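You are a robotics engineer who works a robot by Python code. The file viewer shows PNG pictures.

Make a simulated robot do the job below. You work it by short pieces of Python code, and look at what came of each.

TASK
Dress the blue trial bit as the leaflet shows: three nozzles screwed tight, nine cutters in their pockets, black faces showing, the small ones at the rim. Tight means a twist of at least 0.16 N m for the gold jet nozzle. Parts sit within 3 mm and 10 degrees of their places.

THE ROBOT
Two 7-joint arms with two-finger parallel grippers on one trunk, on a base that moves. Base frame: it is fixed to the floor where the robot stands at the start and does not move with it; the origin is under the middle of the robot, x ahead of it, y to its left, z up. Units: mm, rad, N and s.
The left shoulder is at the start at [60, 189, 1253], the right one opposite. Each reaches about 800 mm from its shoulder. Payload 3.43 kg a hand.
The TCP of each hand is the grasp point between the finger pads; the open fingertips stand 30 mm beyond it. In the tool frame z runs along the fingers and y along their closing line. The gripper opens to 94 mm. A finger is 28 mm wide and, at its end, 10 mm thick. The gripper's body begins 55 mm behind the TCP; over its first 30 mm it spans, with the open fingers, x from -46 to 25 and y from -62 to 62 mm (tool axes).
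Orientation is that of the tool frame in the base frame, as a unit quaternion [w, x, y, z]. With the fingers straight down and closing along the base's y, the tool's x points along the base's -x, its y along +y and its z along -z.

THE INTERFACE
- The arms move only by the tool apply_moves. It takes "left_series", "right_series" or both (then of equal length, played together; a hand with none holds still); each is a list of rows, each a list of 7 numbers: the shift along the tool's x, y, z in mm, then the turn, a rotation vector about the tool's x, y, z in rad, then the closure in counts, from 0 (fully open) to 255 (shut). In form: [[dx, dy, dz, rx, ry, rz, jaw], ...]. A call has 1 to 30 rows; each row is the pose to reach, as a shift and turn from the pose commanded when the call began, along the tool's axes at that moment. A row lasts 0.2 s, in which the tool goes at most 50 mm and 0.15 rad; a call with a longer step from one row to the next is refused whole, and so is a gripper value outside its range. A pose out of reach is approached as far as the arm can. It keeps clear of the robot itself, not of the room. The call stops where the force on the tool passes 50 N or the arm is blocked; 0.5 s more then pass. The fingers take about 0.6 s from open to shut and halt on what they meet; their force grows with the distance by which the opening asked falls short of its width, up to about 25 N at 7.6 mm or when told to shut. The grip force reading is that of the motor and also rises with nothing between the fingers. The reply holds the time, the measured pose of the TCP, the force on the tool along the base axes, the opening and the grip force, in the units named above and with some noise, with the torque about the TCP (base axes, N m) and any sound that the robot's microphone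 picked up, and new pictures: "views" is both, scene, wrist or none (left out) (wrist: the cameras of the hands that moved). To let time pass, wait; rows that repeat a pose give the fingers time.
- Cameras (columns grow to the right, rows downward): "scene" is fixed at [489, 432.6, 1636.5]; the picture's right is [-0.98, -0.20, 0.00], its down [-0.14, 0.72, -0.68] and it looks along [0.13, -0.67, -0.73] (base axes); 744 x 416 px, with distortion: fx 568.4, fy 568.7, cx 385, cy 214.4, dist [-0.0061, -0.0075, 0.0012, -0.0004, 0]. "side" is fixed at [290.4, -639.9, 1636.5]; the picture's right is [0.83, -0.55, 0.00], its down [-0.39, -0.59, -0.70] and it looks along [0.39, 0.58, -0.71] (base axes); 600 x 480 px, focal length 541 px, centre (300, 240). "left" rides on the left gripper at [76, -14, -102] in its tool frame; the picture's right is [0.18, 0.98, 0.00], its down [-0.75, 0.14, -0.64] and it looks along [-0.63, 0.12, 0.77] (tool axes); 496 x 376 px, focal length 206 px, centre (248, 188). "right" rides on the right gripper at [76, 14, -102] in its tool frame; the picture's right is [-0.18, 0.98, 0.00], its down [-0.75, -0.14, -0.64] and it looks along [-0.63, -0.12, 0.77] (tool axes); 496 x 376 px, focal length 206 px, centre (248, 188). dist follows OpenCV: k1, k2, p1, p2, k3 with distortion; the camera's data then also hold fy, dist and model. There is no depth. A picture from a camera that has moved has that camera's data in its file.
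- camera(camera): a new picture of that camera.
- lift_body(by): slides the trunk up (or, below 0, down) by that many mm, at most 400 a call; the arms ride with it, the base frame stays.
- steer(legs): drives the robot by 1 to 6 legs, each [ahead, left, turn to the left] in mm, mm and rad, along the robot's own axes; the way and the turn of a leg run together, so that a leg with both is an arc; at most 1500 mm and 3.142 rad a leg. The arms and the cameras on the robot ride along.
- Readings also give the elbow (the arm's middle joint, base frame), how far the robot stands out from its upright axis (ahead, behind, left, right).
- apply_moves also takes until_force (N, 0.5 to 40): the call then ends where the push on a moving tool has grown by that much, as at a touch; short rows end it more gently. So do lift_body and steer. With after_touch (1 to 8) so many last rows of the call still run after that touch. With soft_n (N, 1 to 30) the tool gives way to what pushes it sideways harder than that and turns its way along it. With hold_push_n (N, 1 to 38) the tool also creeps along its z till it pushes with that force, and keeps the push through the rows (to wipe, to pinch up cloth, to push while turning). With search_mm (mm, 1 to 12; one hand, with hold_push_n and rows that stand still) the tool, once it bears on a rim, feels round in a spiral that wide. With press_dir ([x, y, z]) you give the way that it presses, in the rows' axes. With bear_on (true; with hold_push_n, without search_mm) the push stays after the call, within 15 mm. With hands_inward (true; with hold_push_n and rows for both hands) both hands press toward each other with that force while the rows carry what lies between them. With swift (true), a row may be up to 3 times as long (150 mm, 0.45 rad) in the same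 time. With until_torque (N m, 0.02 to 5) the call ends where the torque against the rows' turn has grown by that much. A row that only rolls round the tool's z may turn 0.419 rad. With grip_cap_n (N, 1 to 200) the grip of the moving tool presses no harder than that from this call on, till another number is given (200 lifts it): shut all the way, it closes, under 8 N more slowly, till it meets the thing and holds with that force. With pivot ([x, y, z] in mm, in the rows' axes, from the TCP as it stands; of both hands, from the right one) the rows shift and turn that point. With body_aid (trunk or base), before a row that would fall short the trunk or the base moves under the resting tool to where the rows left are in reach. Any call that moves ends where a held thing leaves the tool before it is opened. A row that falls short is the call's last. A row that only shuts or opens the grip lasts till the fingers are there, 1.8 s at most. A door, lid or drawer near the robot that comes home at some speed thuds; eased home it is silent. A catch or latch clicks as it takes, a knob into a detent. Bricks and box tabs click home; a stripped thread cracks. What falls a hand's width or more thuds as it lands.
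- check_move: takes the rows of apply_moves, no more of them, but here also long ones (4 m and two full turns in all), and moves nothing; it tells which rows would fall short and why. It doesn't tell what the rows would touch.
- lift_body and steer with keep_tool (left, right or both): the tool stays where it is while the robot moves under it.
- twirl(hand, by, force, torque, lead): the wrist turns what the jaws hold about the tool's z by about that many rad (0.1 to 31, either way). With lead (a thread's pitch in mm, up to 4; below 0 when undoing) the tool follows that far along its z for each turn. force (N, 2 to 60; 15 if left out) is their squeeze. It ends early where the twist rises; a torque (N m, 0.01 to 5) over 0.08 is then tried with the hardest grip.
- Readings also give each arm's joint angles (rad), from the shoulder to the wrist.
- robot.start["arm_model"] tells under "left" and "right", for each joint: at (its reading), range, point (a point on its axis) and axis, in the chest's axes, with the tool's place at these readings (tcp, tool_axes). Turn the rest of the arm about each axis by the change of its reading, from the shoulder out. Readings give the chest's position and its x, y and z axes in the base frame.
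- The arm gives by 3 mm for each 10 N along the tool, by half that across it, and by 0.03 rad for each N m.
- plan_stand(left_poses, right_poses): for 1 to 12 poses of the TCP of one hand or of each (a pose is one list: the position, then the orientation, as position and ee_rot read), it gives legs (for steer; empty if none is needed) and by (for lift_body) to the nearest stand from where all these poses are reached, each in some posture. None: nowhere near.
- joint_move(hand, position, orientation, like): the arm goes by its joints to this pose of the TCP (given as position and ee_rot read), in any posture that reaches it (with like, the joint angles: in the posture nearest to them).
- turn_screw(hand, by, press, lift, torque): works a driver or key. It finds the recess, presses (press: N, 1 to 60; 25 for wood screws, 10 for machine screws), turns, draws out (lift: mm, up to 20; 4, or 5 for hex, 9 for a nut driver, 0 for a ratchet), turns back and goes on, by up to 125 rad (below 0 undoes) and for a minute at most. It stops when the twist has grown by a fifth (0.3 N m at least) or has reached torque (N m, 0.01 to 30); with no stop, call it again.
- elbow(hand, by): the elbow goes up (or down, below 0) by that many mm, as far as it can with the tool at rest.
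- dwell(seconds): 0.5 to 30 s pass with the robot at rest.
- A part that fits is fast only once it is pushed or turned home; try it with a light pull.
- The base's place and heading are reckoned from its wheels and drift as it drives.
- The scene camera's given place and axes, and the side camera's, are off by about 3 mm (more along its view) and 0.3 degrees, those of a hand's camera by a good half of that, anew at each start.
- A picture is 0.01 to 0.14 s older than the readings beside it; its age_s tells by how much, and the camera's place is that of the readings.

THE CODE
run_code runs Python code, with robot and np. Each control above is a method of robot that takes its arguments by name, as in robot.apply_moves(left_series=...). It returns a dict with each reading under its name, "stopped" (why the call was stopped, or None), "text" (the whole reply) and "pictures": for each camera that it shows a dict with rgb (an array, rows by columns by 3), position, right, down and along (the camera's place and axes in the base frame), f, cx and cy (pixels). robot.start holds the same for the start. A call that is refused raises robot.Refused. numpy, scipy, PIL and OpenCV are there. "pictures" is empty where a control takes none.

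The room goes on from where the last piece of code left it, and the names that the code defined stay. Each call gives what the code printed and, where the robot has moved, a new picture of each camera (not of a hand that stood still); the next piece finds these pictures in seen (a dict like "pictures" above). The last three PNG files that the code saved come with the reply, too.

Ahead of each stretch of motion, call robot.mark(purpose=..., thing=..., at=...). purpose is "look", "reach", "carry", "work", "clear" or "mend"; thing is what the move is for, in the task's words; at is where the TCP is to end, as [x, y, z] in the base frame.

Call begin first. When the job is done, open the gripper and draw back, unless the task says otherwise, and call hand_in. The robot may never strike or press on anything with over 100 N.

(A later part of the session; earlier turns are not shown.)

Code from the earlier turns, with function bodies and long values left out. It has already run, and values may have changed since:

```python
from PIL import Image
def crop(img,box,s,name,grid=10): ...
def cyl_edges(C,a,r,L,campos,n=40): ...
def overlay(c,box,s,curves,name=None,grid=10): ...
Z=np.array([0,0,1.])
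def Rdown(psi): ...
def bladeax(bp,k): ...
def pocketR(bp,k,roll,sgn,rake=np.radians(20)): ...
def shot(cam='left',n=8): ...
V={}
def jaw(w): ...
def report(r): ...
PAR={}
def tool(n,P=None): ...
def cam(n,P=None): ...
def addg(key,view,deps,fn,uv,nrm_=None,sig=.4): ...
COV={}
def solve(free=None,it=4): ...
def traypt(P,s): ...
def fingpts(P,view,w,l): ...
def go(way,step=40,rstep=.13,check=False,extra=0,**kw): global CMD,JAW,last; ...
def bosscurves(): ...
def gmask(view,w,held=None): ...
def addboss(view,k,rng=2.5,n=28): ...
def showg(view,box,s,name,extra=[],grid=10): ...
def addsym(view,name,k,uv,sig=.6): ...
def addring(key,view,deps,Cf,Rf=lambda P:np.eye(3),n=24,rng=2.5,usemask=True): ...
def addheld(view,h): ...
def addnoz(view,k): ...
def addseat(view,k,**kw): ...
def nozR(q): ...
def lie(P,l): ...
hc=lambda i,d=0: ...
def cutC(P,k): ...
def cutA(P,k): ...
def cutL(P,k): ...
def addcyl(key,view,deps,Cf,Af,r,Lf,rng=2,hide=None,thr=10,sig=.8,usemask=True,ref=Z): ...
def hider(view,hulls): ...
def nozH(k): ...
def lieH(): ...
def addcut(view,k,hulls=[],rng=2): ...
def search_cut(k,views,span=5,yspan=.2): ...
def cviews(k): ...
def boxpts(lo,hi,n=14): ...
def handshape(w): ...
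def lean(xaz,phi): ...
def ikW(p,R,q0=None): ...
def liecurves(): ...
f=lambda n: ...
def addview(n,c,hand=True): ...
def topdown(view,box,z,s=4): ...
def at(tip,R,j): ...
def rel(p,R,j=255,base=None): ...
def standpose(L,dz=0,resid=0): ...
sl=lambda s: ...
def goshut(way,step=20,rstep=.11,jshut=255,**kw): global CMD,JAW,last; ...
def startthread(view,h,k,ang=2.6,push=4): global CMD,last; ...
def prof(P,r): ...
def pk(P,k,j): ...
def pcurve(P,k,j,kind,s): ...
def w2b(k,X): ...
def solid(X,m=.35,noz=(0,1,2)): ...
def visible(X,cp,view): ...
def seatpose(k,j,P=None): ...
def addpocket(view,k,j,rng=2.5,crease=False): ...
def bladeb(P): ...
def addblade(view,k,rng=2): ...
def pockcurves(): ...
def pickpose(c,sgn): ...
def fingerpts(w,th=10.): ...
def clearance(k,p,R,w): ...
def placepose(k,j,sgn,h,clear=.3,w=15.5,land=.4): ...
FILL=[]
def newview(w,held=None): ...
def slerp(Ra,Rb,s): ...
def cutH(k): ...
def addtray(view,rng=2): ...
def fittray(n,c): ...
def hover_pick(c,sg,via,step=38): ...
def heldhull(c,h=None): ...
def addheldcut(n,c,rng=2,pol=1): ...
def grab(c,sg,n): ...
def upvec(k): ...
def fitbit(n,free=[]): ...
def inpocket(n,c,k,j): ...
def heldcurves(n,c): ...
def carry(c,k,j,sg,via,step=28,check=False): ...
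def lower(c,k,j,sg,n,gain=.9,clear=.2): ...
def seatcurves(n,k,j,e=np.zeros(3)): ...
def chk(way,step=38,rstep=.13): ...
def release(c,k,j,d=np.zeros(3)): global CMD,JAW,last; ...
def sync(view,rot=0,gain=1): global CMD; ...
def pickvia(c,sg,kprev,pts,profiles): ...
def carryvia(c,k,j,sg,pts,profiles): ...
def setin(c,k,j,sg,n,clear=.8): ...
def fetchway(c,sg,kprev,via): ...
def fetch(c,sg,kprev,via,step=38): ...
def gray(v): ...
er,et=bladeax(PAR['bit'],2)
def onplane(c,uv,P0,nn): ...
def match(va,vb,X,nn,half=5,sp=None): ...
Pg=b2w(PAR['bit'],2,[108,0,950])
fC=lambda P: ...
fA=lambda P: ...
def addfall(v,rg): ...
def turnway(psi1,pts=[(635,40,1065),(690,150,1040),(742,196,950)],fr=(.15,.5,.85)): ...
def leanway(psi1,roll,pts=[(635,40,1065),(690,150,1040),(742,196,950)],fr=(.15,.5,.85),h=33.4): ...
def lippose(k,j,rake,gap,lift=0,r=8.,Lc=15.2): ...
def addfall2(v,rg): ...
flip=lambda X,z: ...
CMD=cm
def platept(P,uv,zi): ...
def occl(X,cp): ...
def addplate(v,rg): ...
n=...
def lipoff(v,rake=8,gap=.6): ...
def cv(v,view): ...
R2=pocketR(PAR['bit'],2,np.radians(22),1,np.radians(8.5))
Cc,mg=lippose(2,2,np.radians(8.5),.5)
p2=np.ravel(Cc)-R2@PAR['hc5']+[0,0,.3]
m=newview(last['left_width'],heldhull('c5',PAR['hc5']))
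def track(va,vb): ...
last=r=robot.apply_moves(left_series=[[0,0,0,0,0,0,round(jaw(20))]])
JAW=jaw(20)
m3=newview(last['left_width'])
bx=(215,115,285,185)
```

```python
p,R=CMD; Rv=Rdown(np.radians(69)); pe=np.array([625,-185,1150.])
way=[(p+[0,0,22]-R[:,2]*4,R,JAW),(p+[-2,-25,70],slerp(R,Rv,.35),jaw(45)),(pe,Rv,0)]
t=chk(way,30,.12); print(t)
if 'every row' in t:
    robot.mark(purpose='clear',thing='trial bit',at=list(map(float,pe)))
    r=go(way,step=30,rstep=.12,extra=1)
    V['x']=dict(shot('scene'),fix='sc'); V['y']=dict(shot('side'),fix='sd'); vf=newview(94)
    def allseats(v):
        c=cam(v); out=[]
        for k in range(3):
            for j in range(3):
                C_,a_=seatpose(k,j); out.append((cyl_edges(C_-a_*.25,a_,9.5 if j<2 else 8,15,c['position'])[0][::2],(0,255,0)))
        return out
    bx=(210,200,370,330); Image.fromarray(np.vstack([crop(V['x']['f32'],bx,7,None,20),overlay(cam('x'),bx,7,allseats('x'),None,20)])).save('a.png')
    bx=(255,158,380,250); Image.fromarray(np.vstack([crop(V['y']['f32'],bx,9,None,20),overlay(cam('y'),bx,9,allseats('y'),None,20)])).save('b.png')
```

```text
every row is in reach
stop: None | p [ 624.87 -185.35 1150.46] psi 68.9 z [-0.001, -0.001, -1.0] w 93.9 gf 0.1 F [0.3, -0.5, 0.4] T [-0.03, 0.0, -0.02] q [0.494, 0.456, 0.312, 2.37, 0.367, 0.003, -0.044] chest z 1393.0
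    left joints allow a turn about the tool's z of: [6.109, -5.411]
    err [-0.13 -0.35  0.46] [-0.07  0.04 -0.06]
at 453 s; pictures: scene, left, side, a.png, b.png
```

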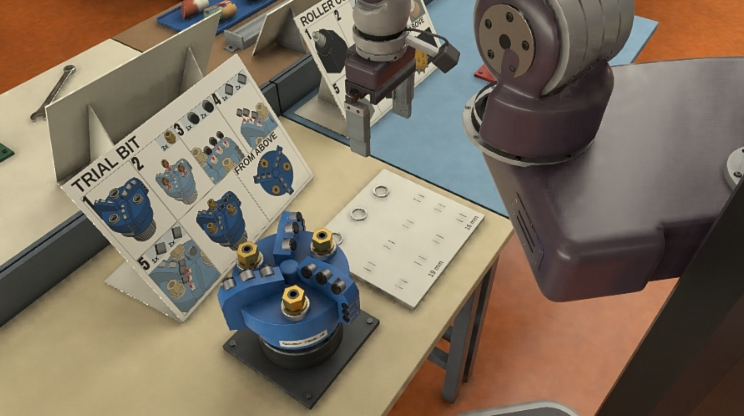

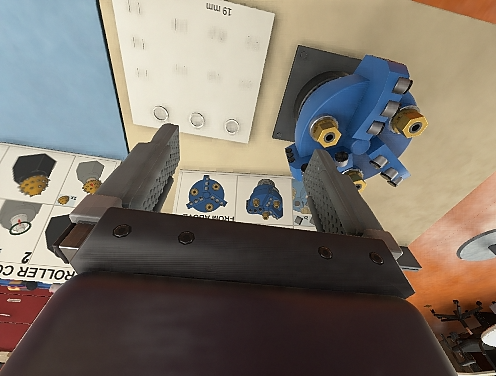

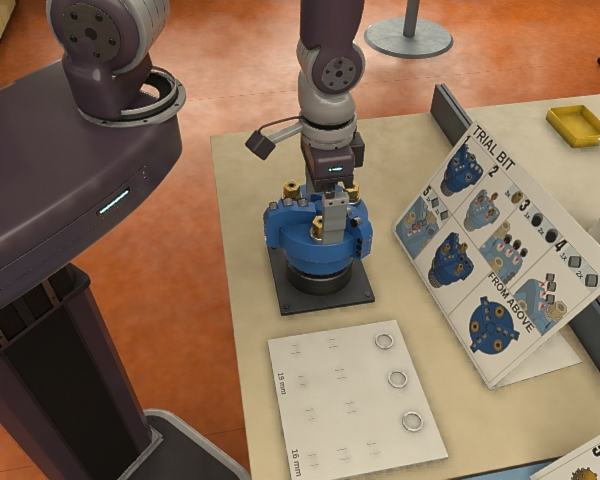

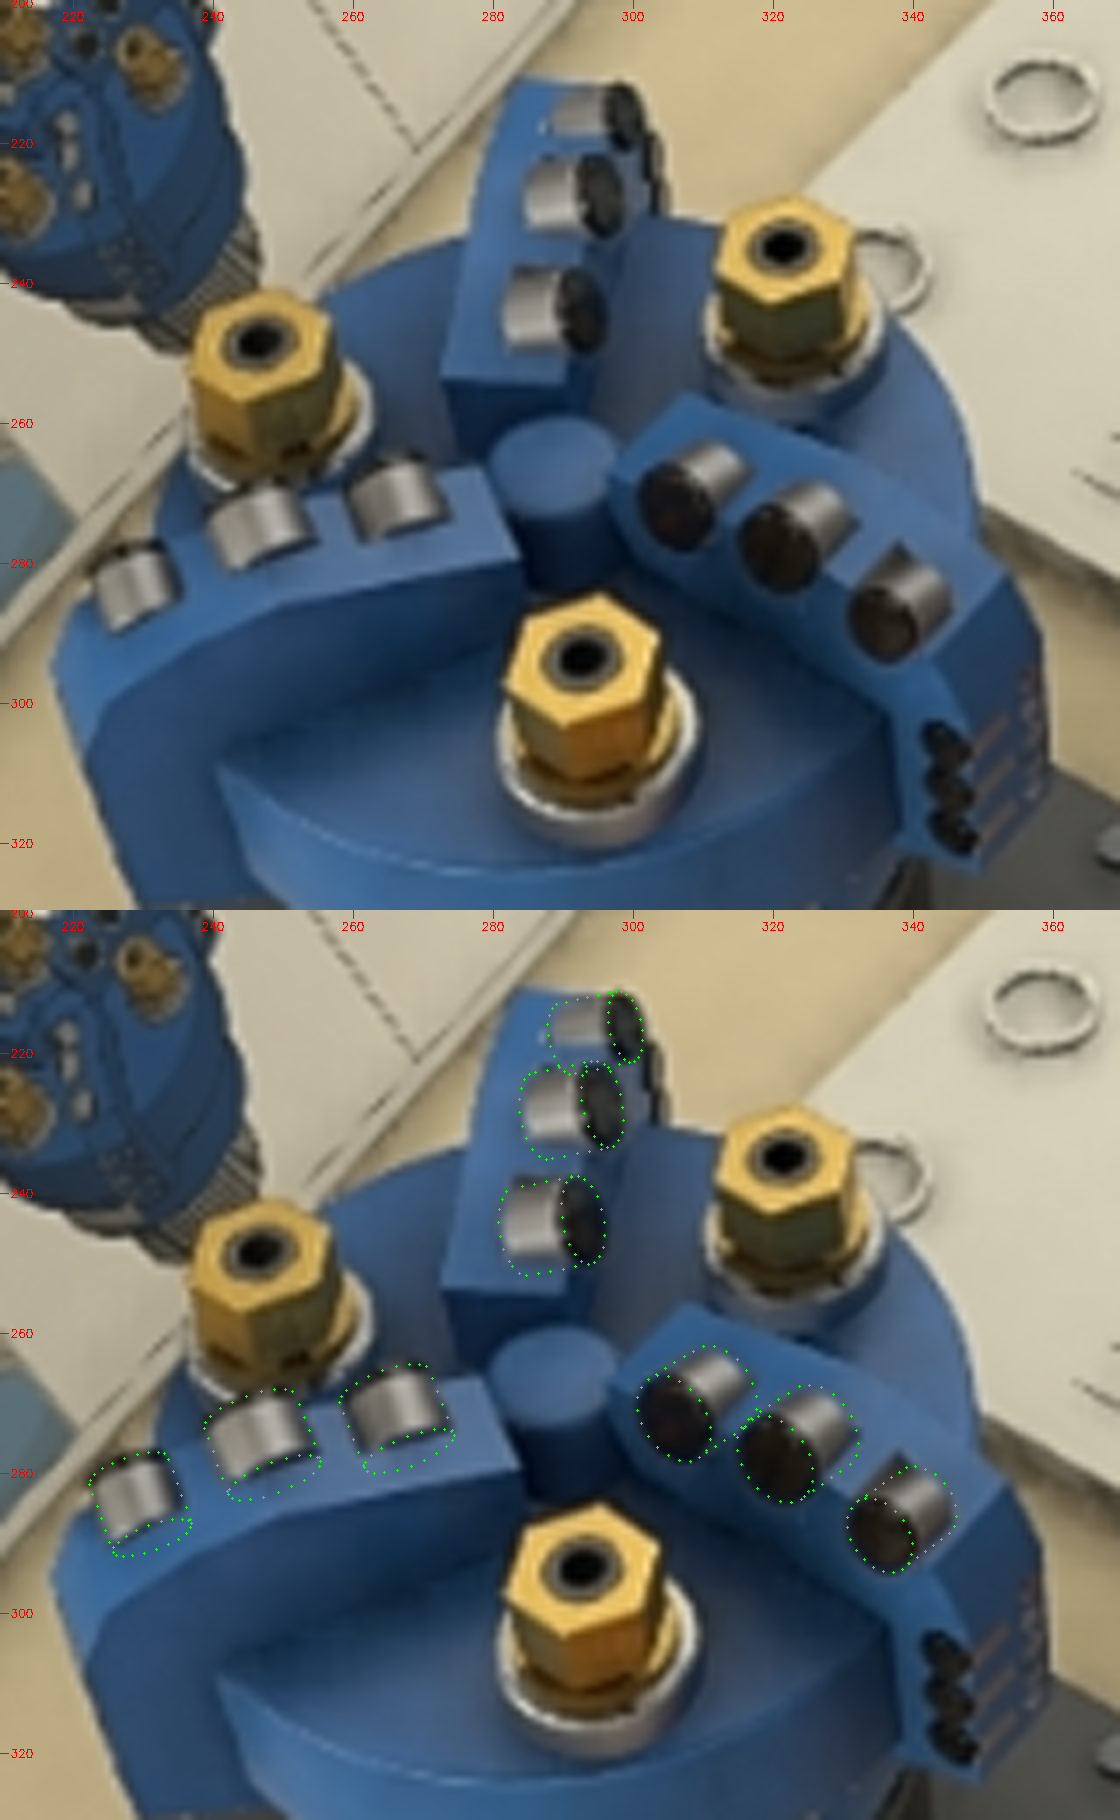

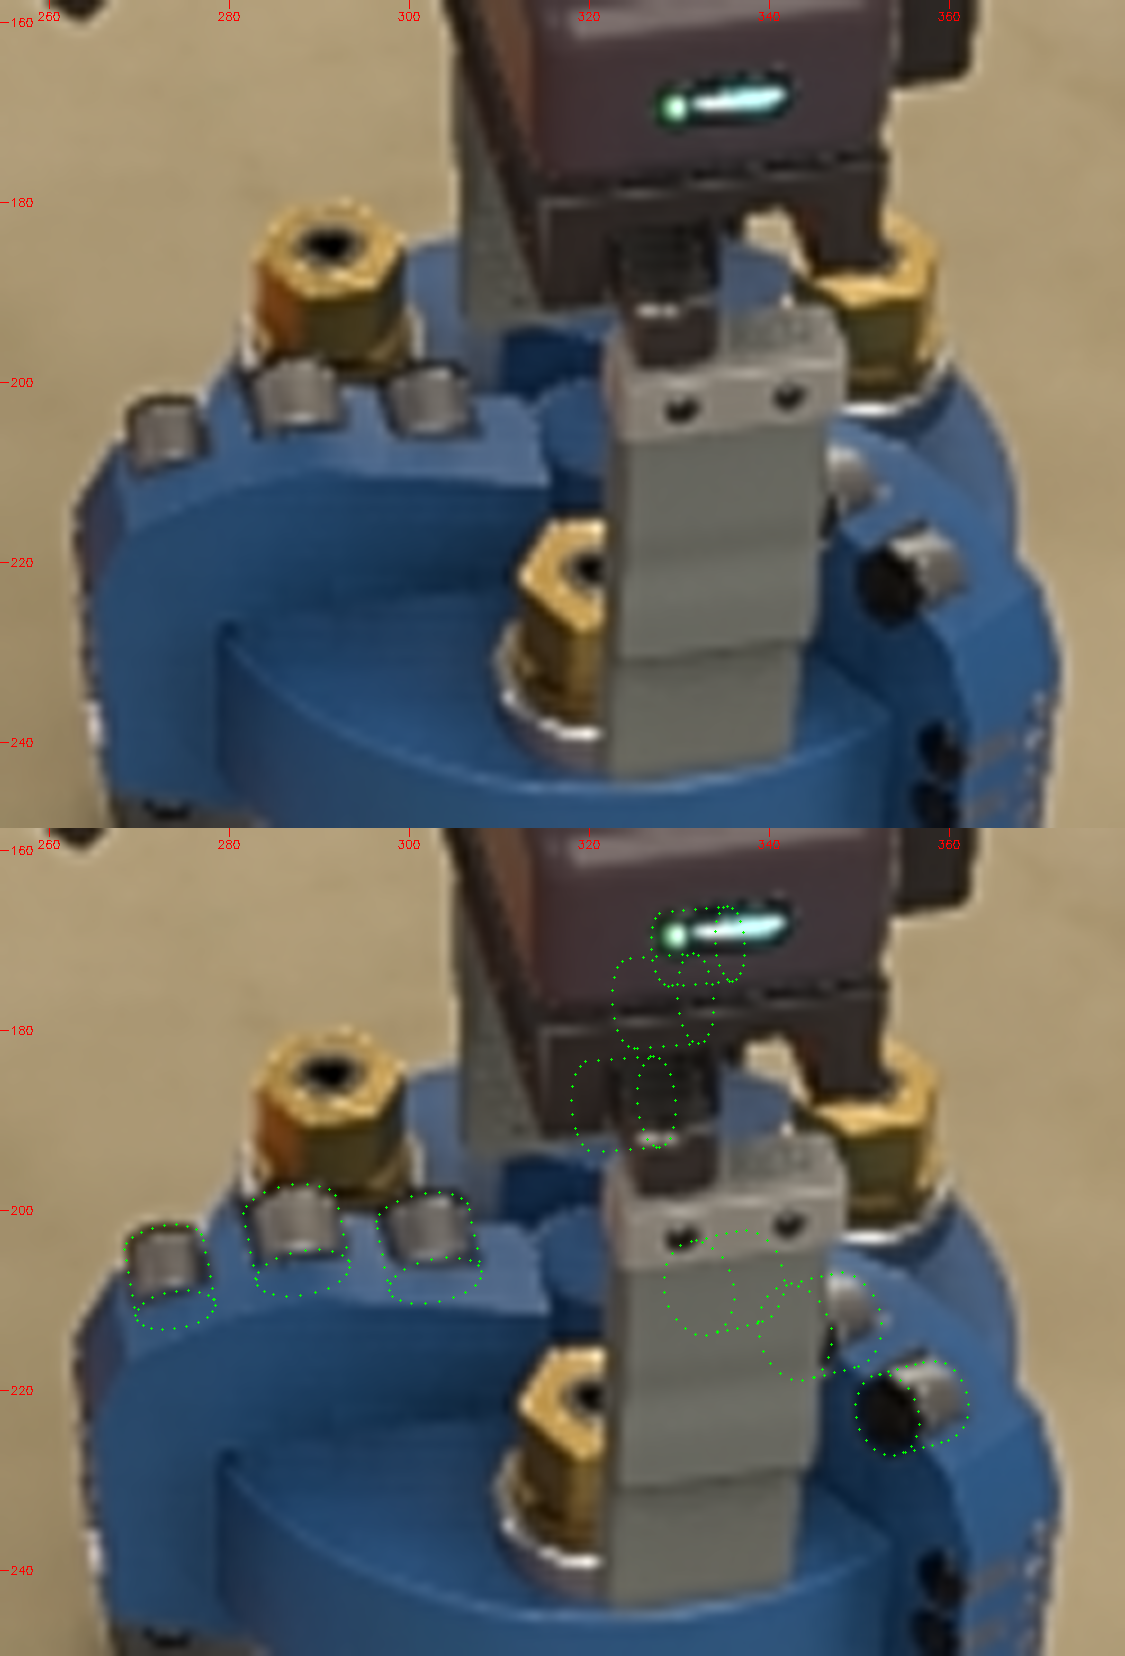

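```python
fitbit(vf)
bx=(275,45,435,195); Image.fromarray(np.hstack([crop(V[vf]['f32'],bx,5,None,20),overlay(cam(vf),bx,5,allseats(vf),None,20)])).save('a.png')
crop(V['x']['f32'],(55,50,320,325),4,'b.png',50)
crop(V['y']['f32'],(390,115,600,390),4,'c.png',50)
```

```text
v93 edges 110 median px 0.13 d [-0.34 -0.3   0.43] sd [0.43 0.38 0.56]
at 453 s; pictures: a.png, b.png, c.png
```

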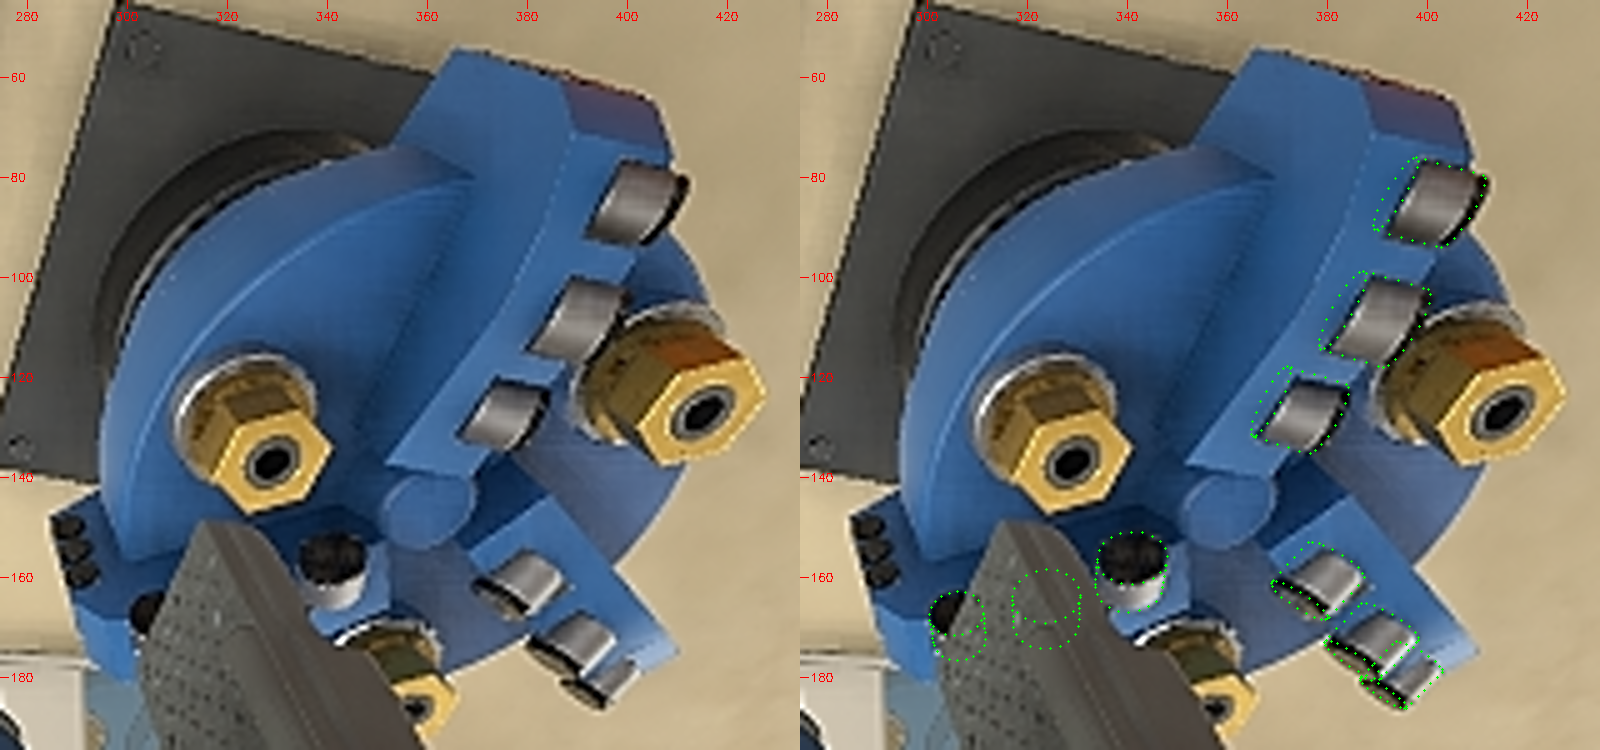

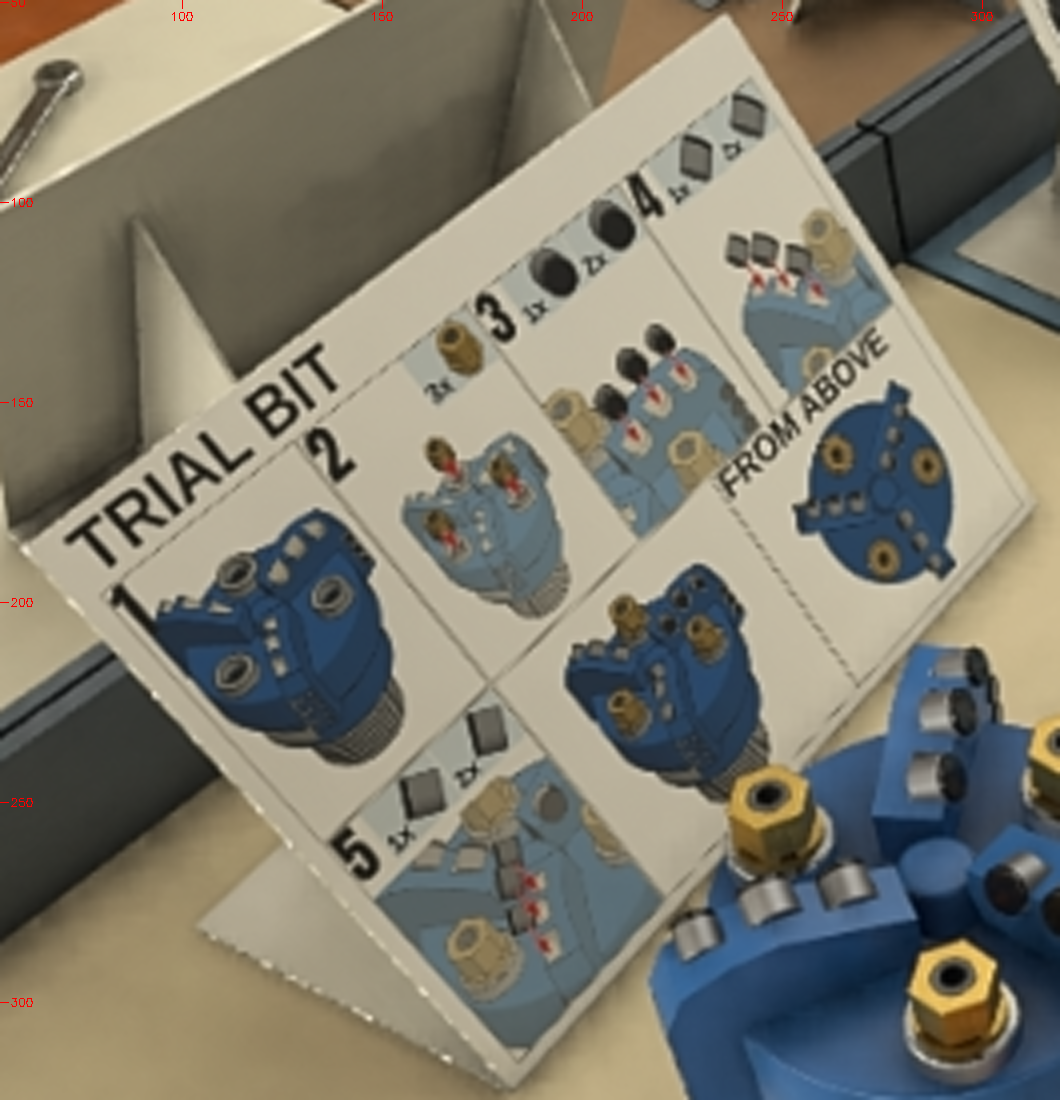

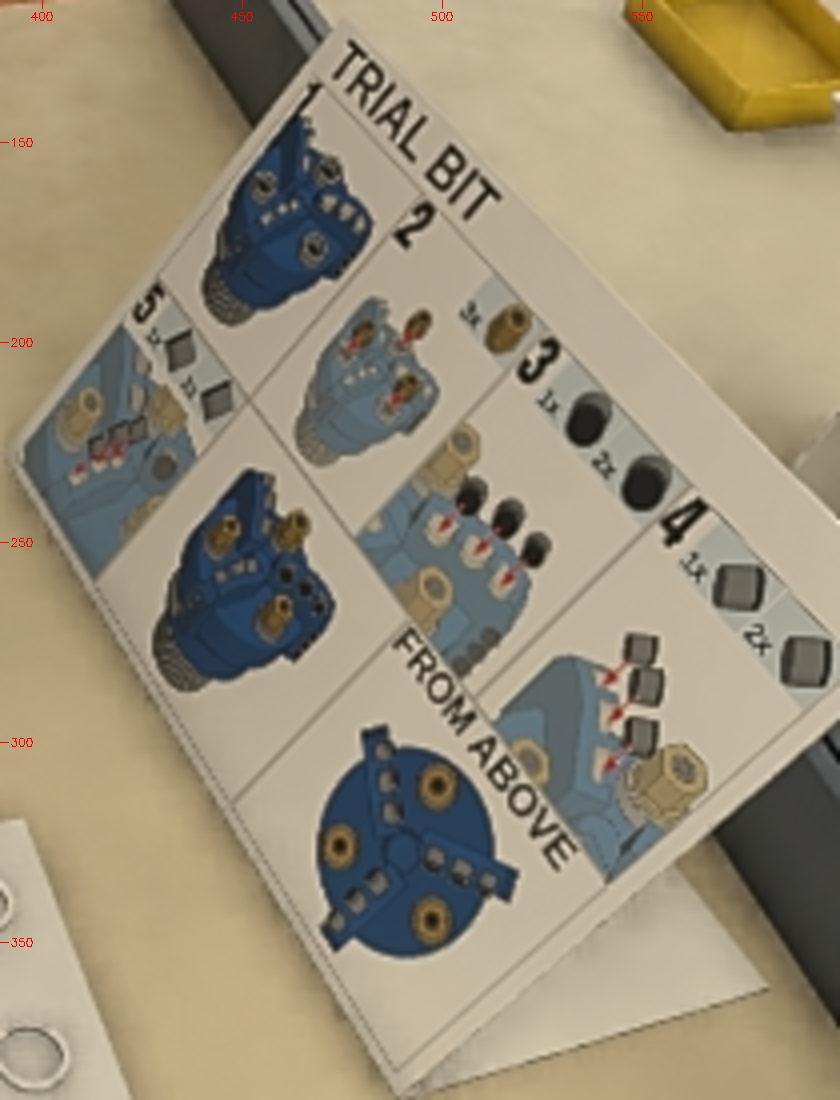

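Request:
hand_in()

```text
Handed in.
```

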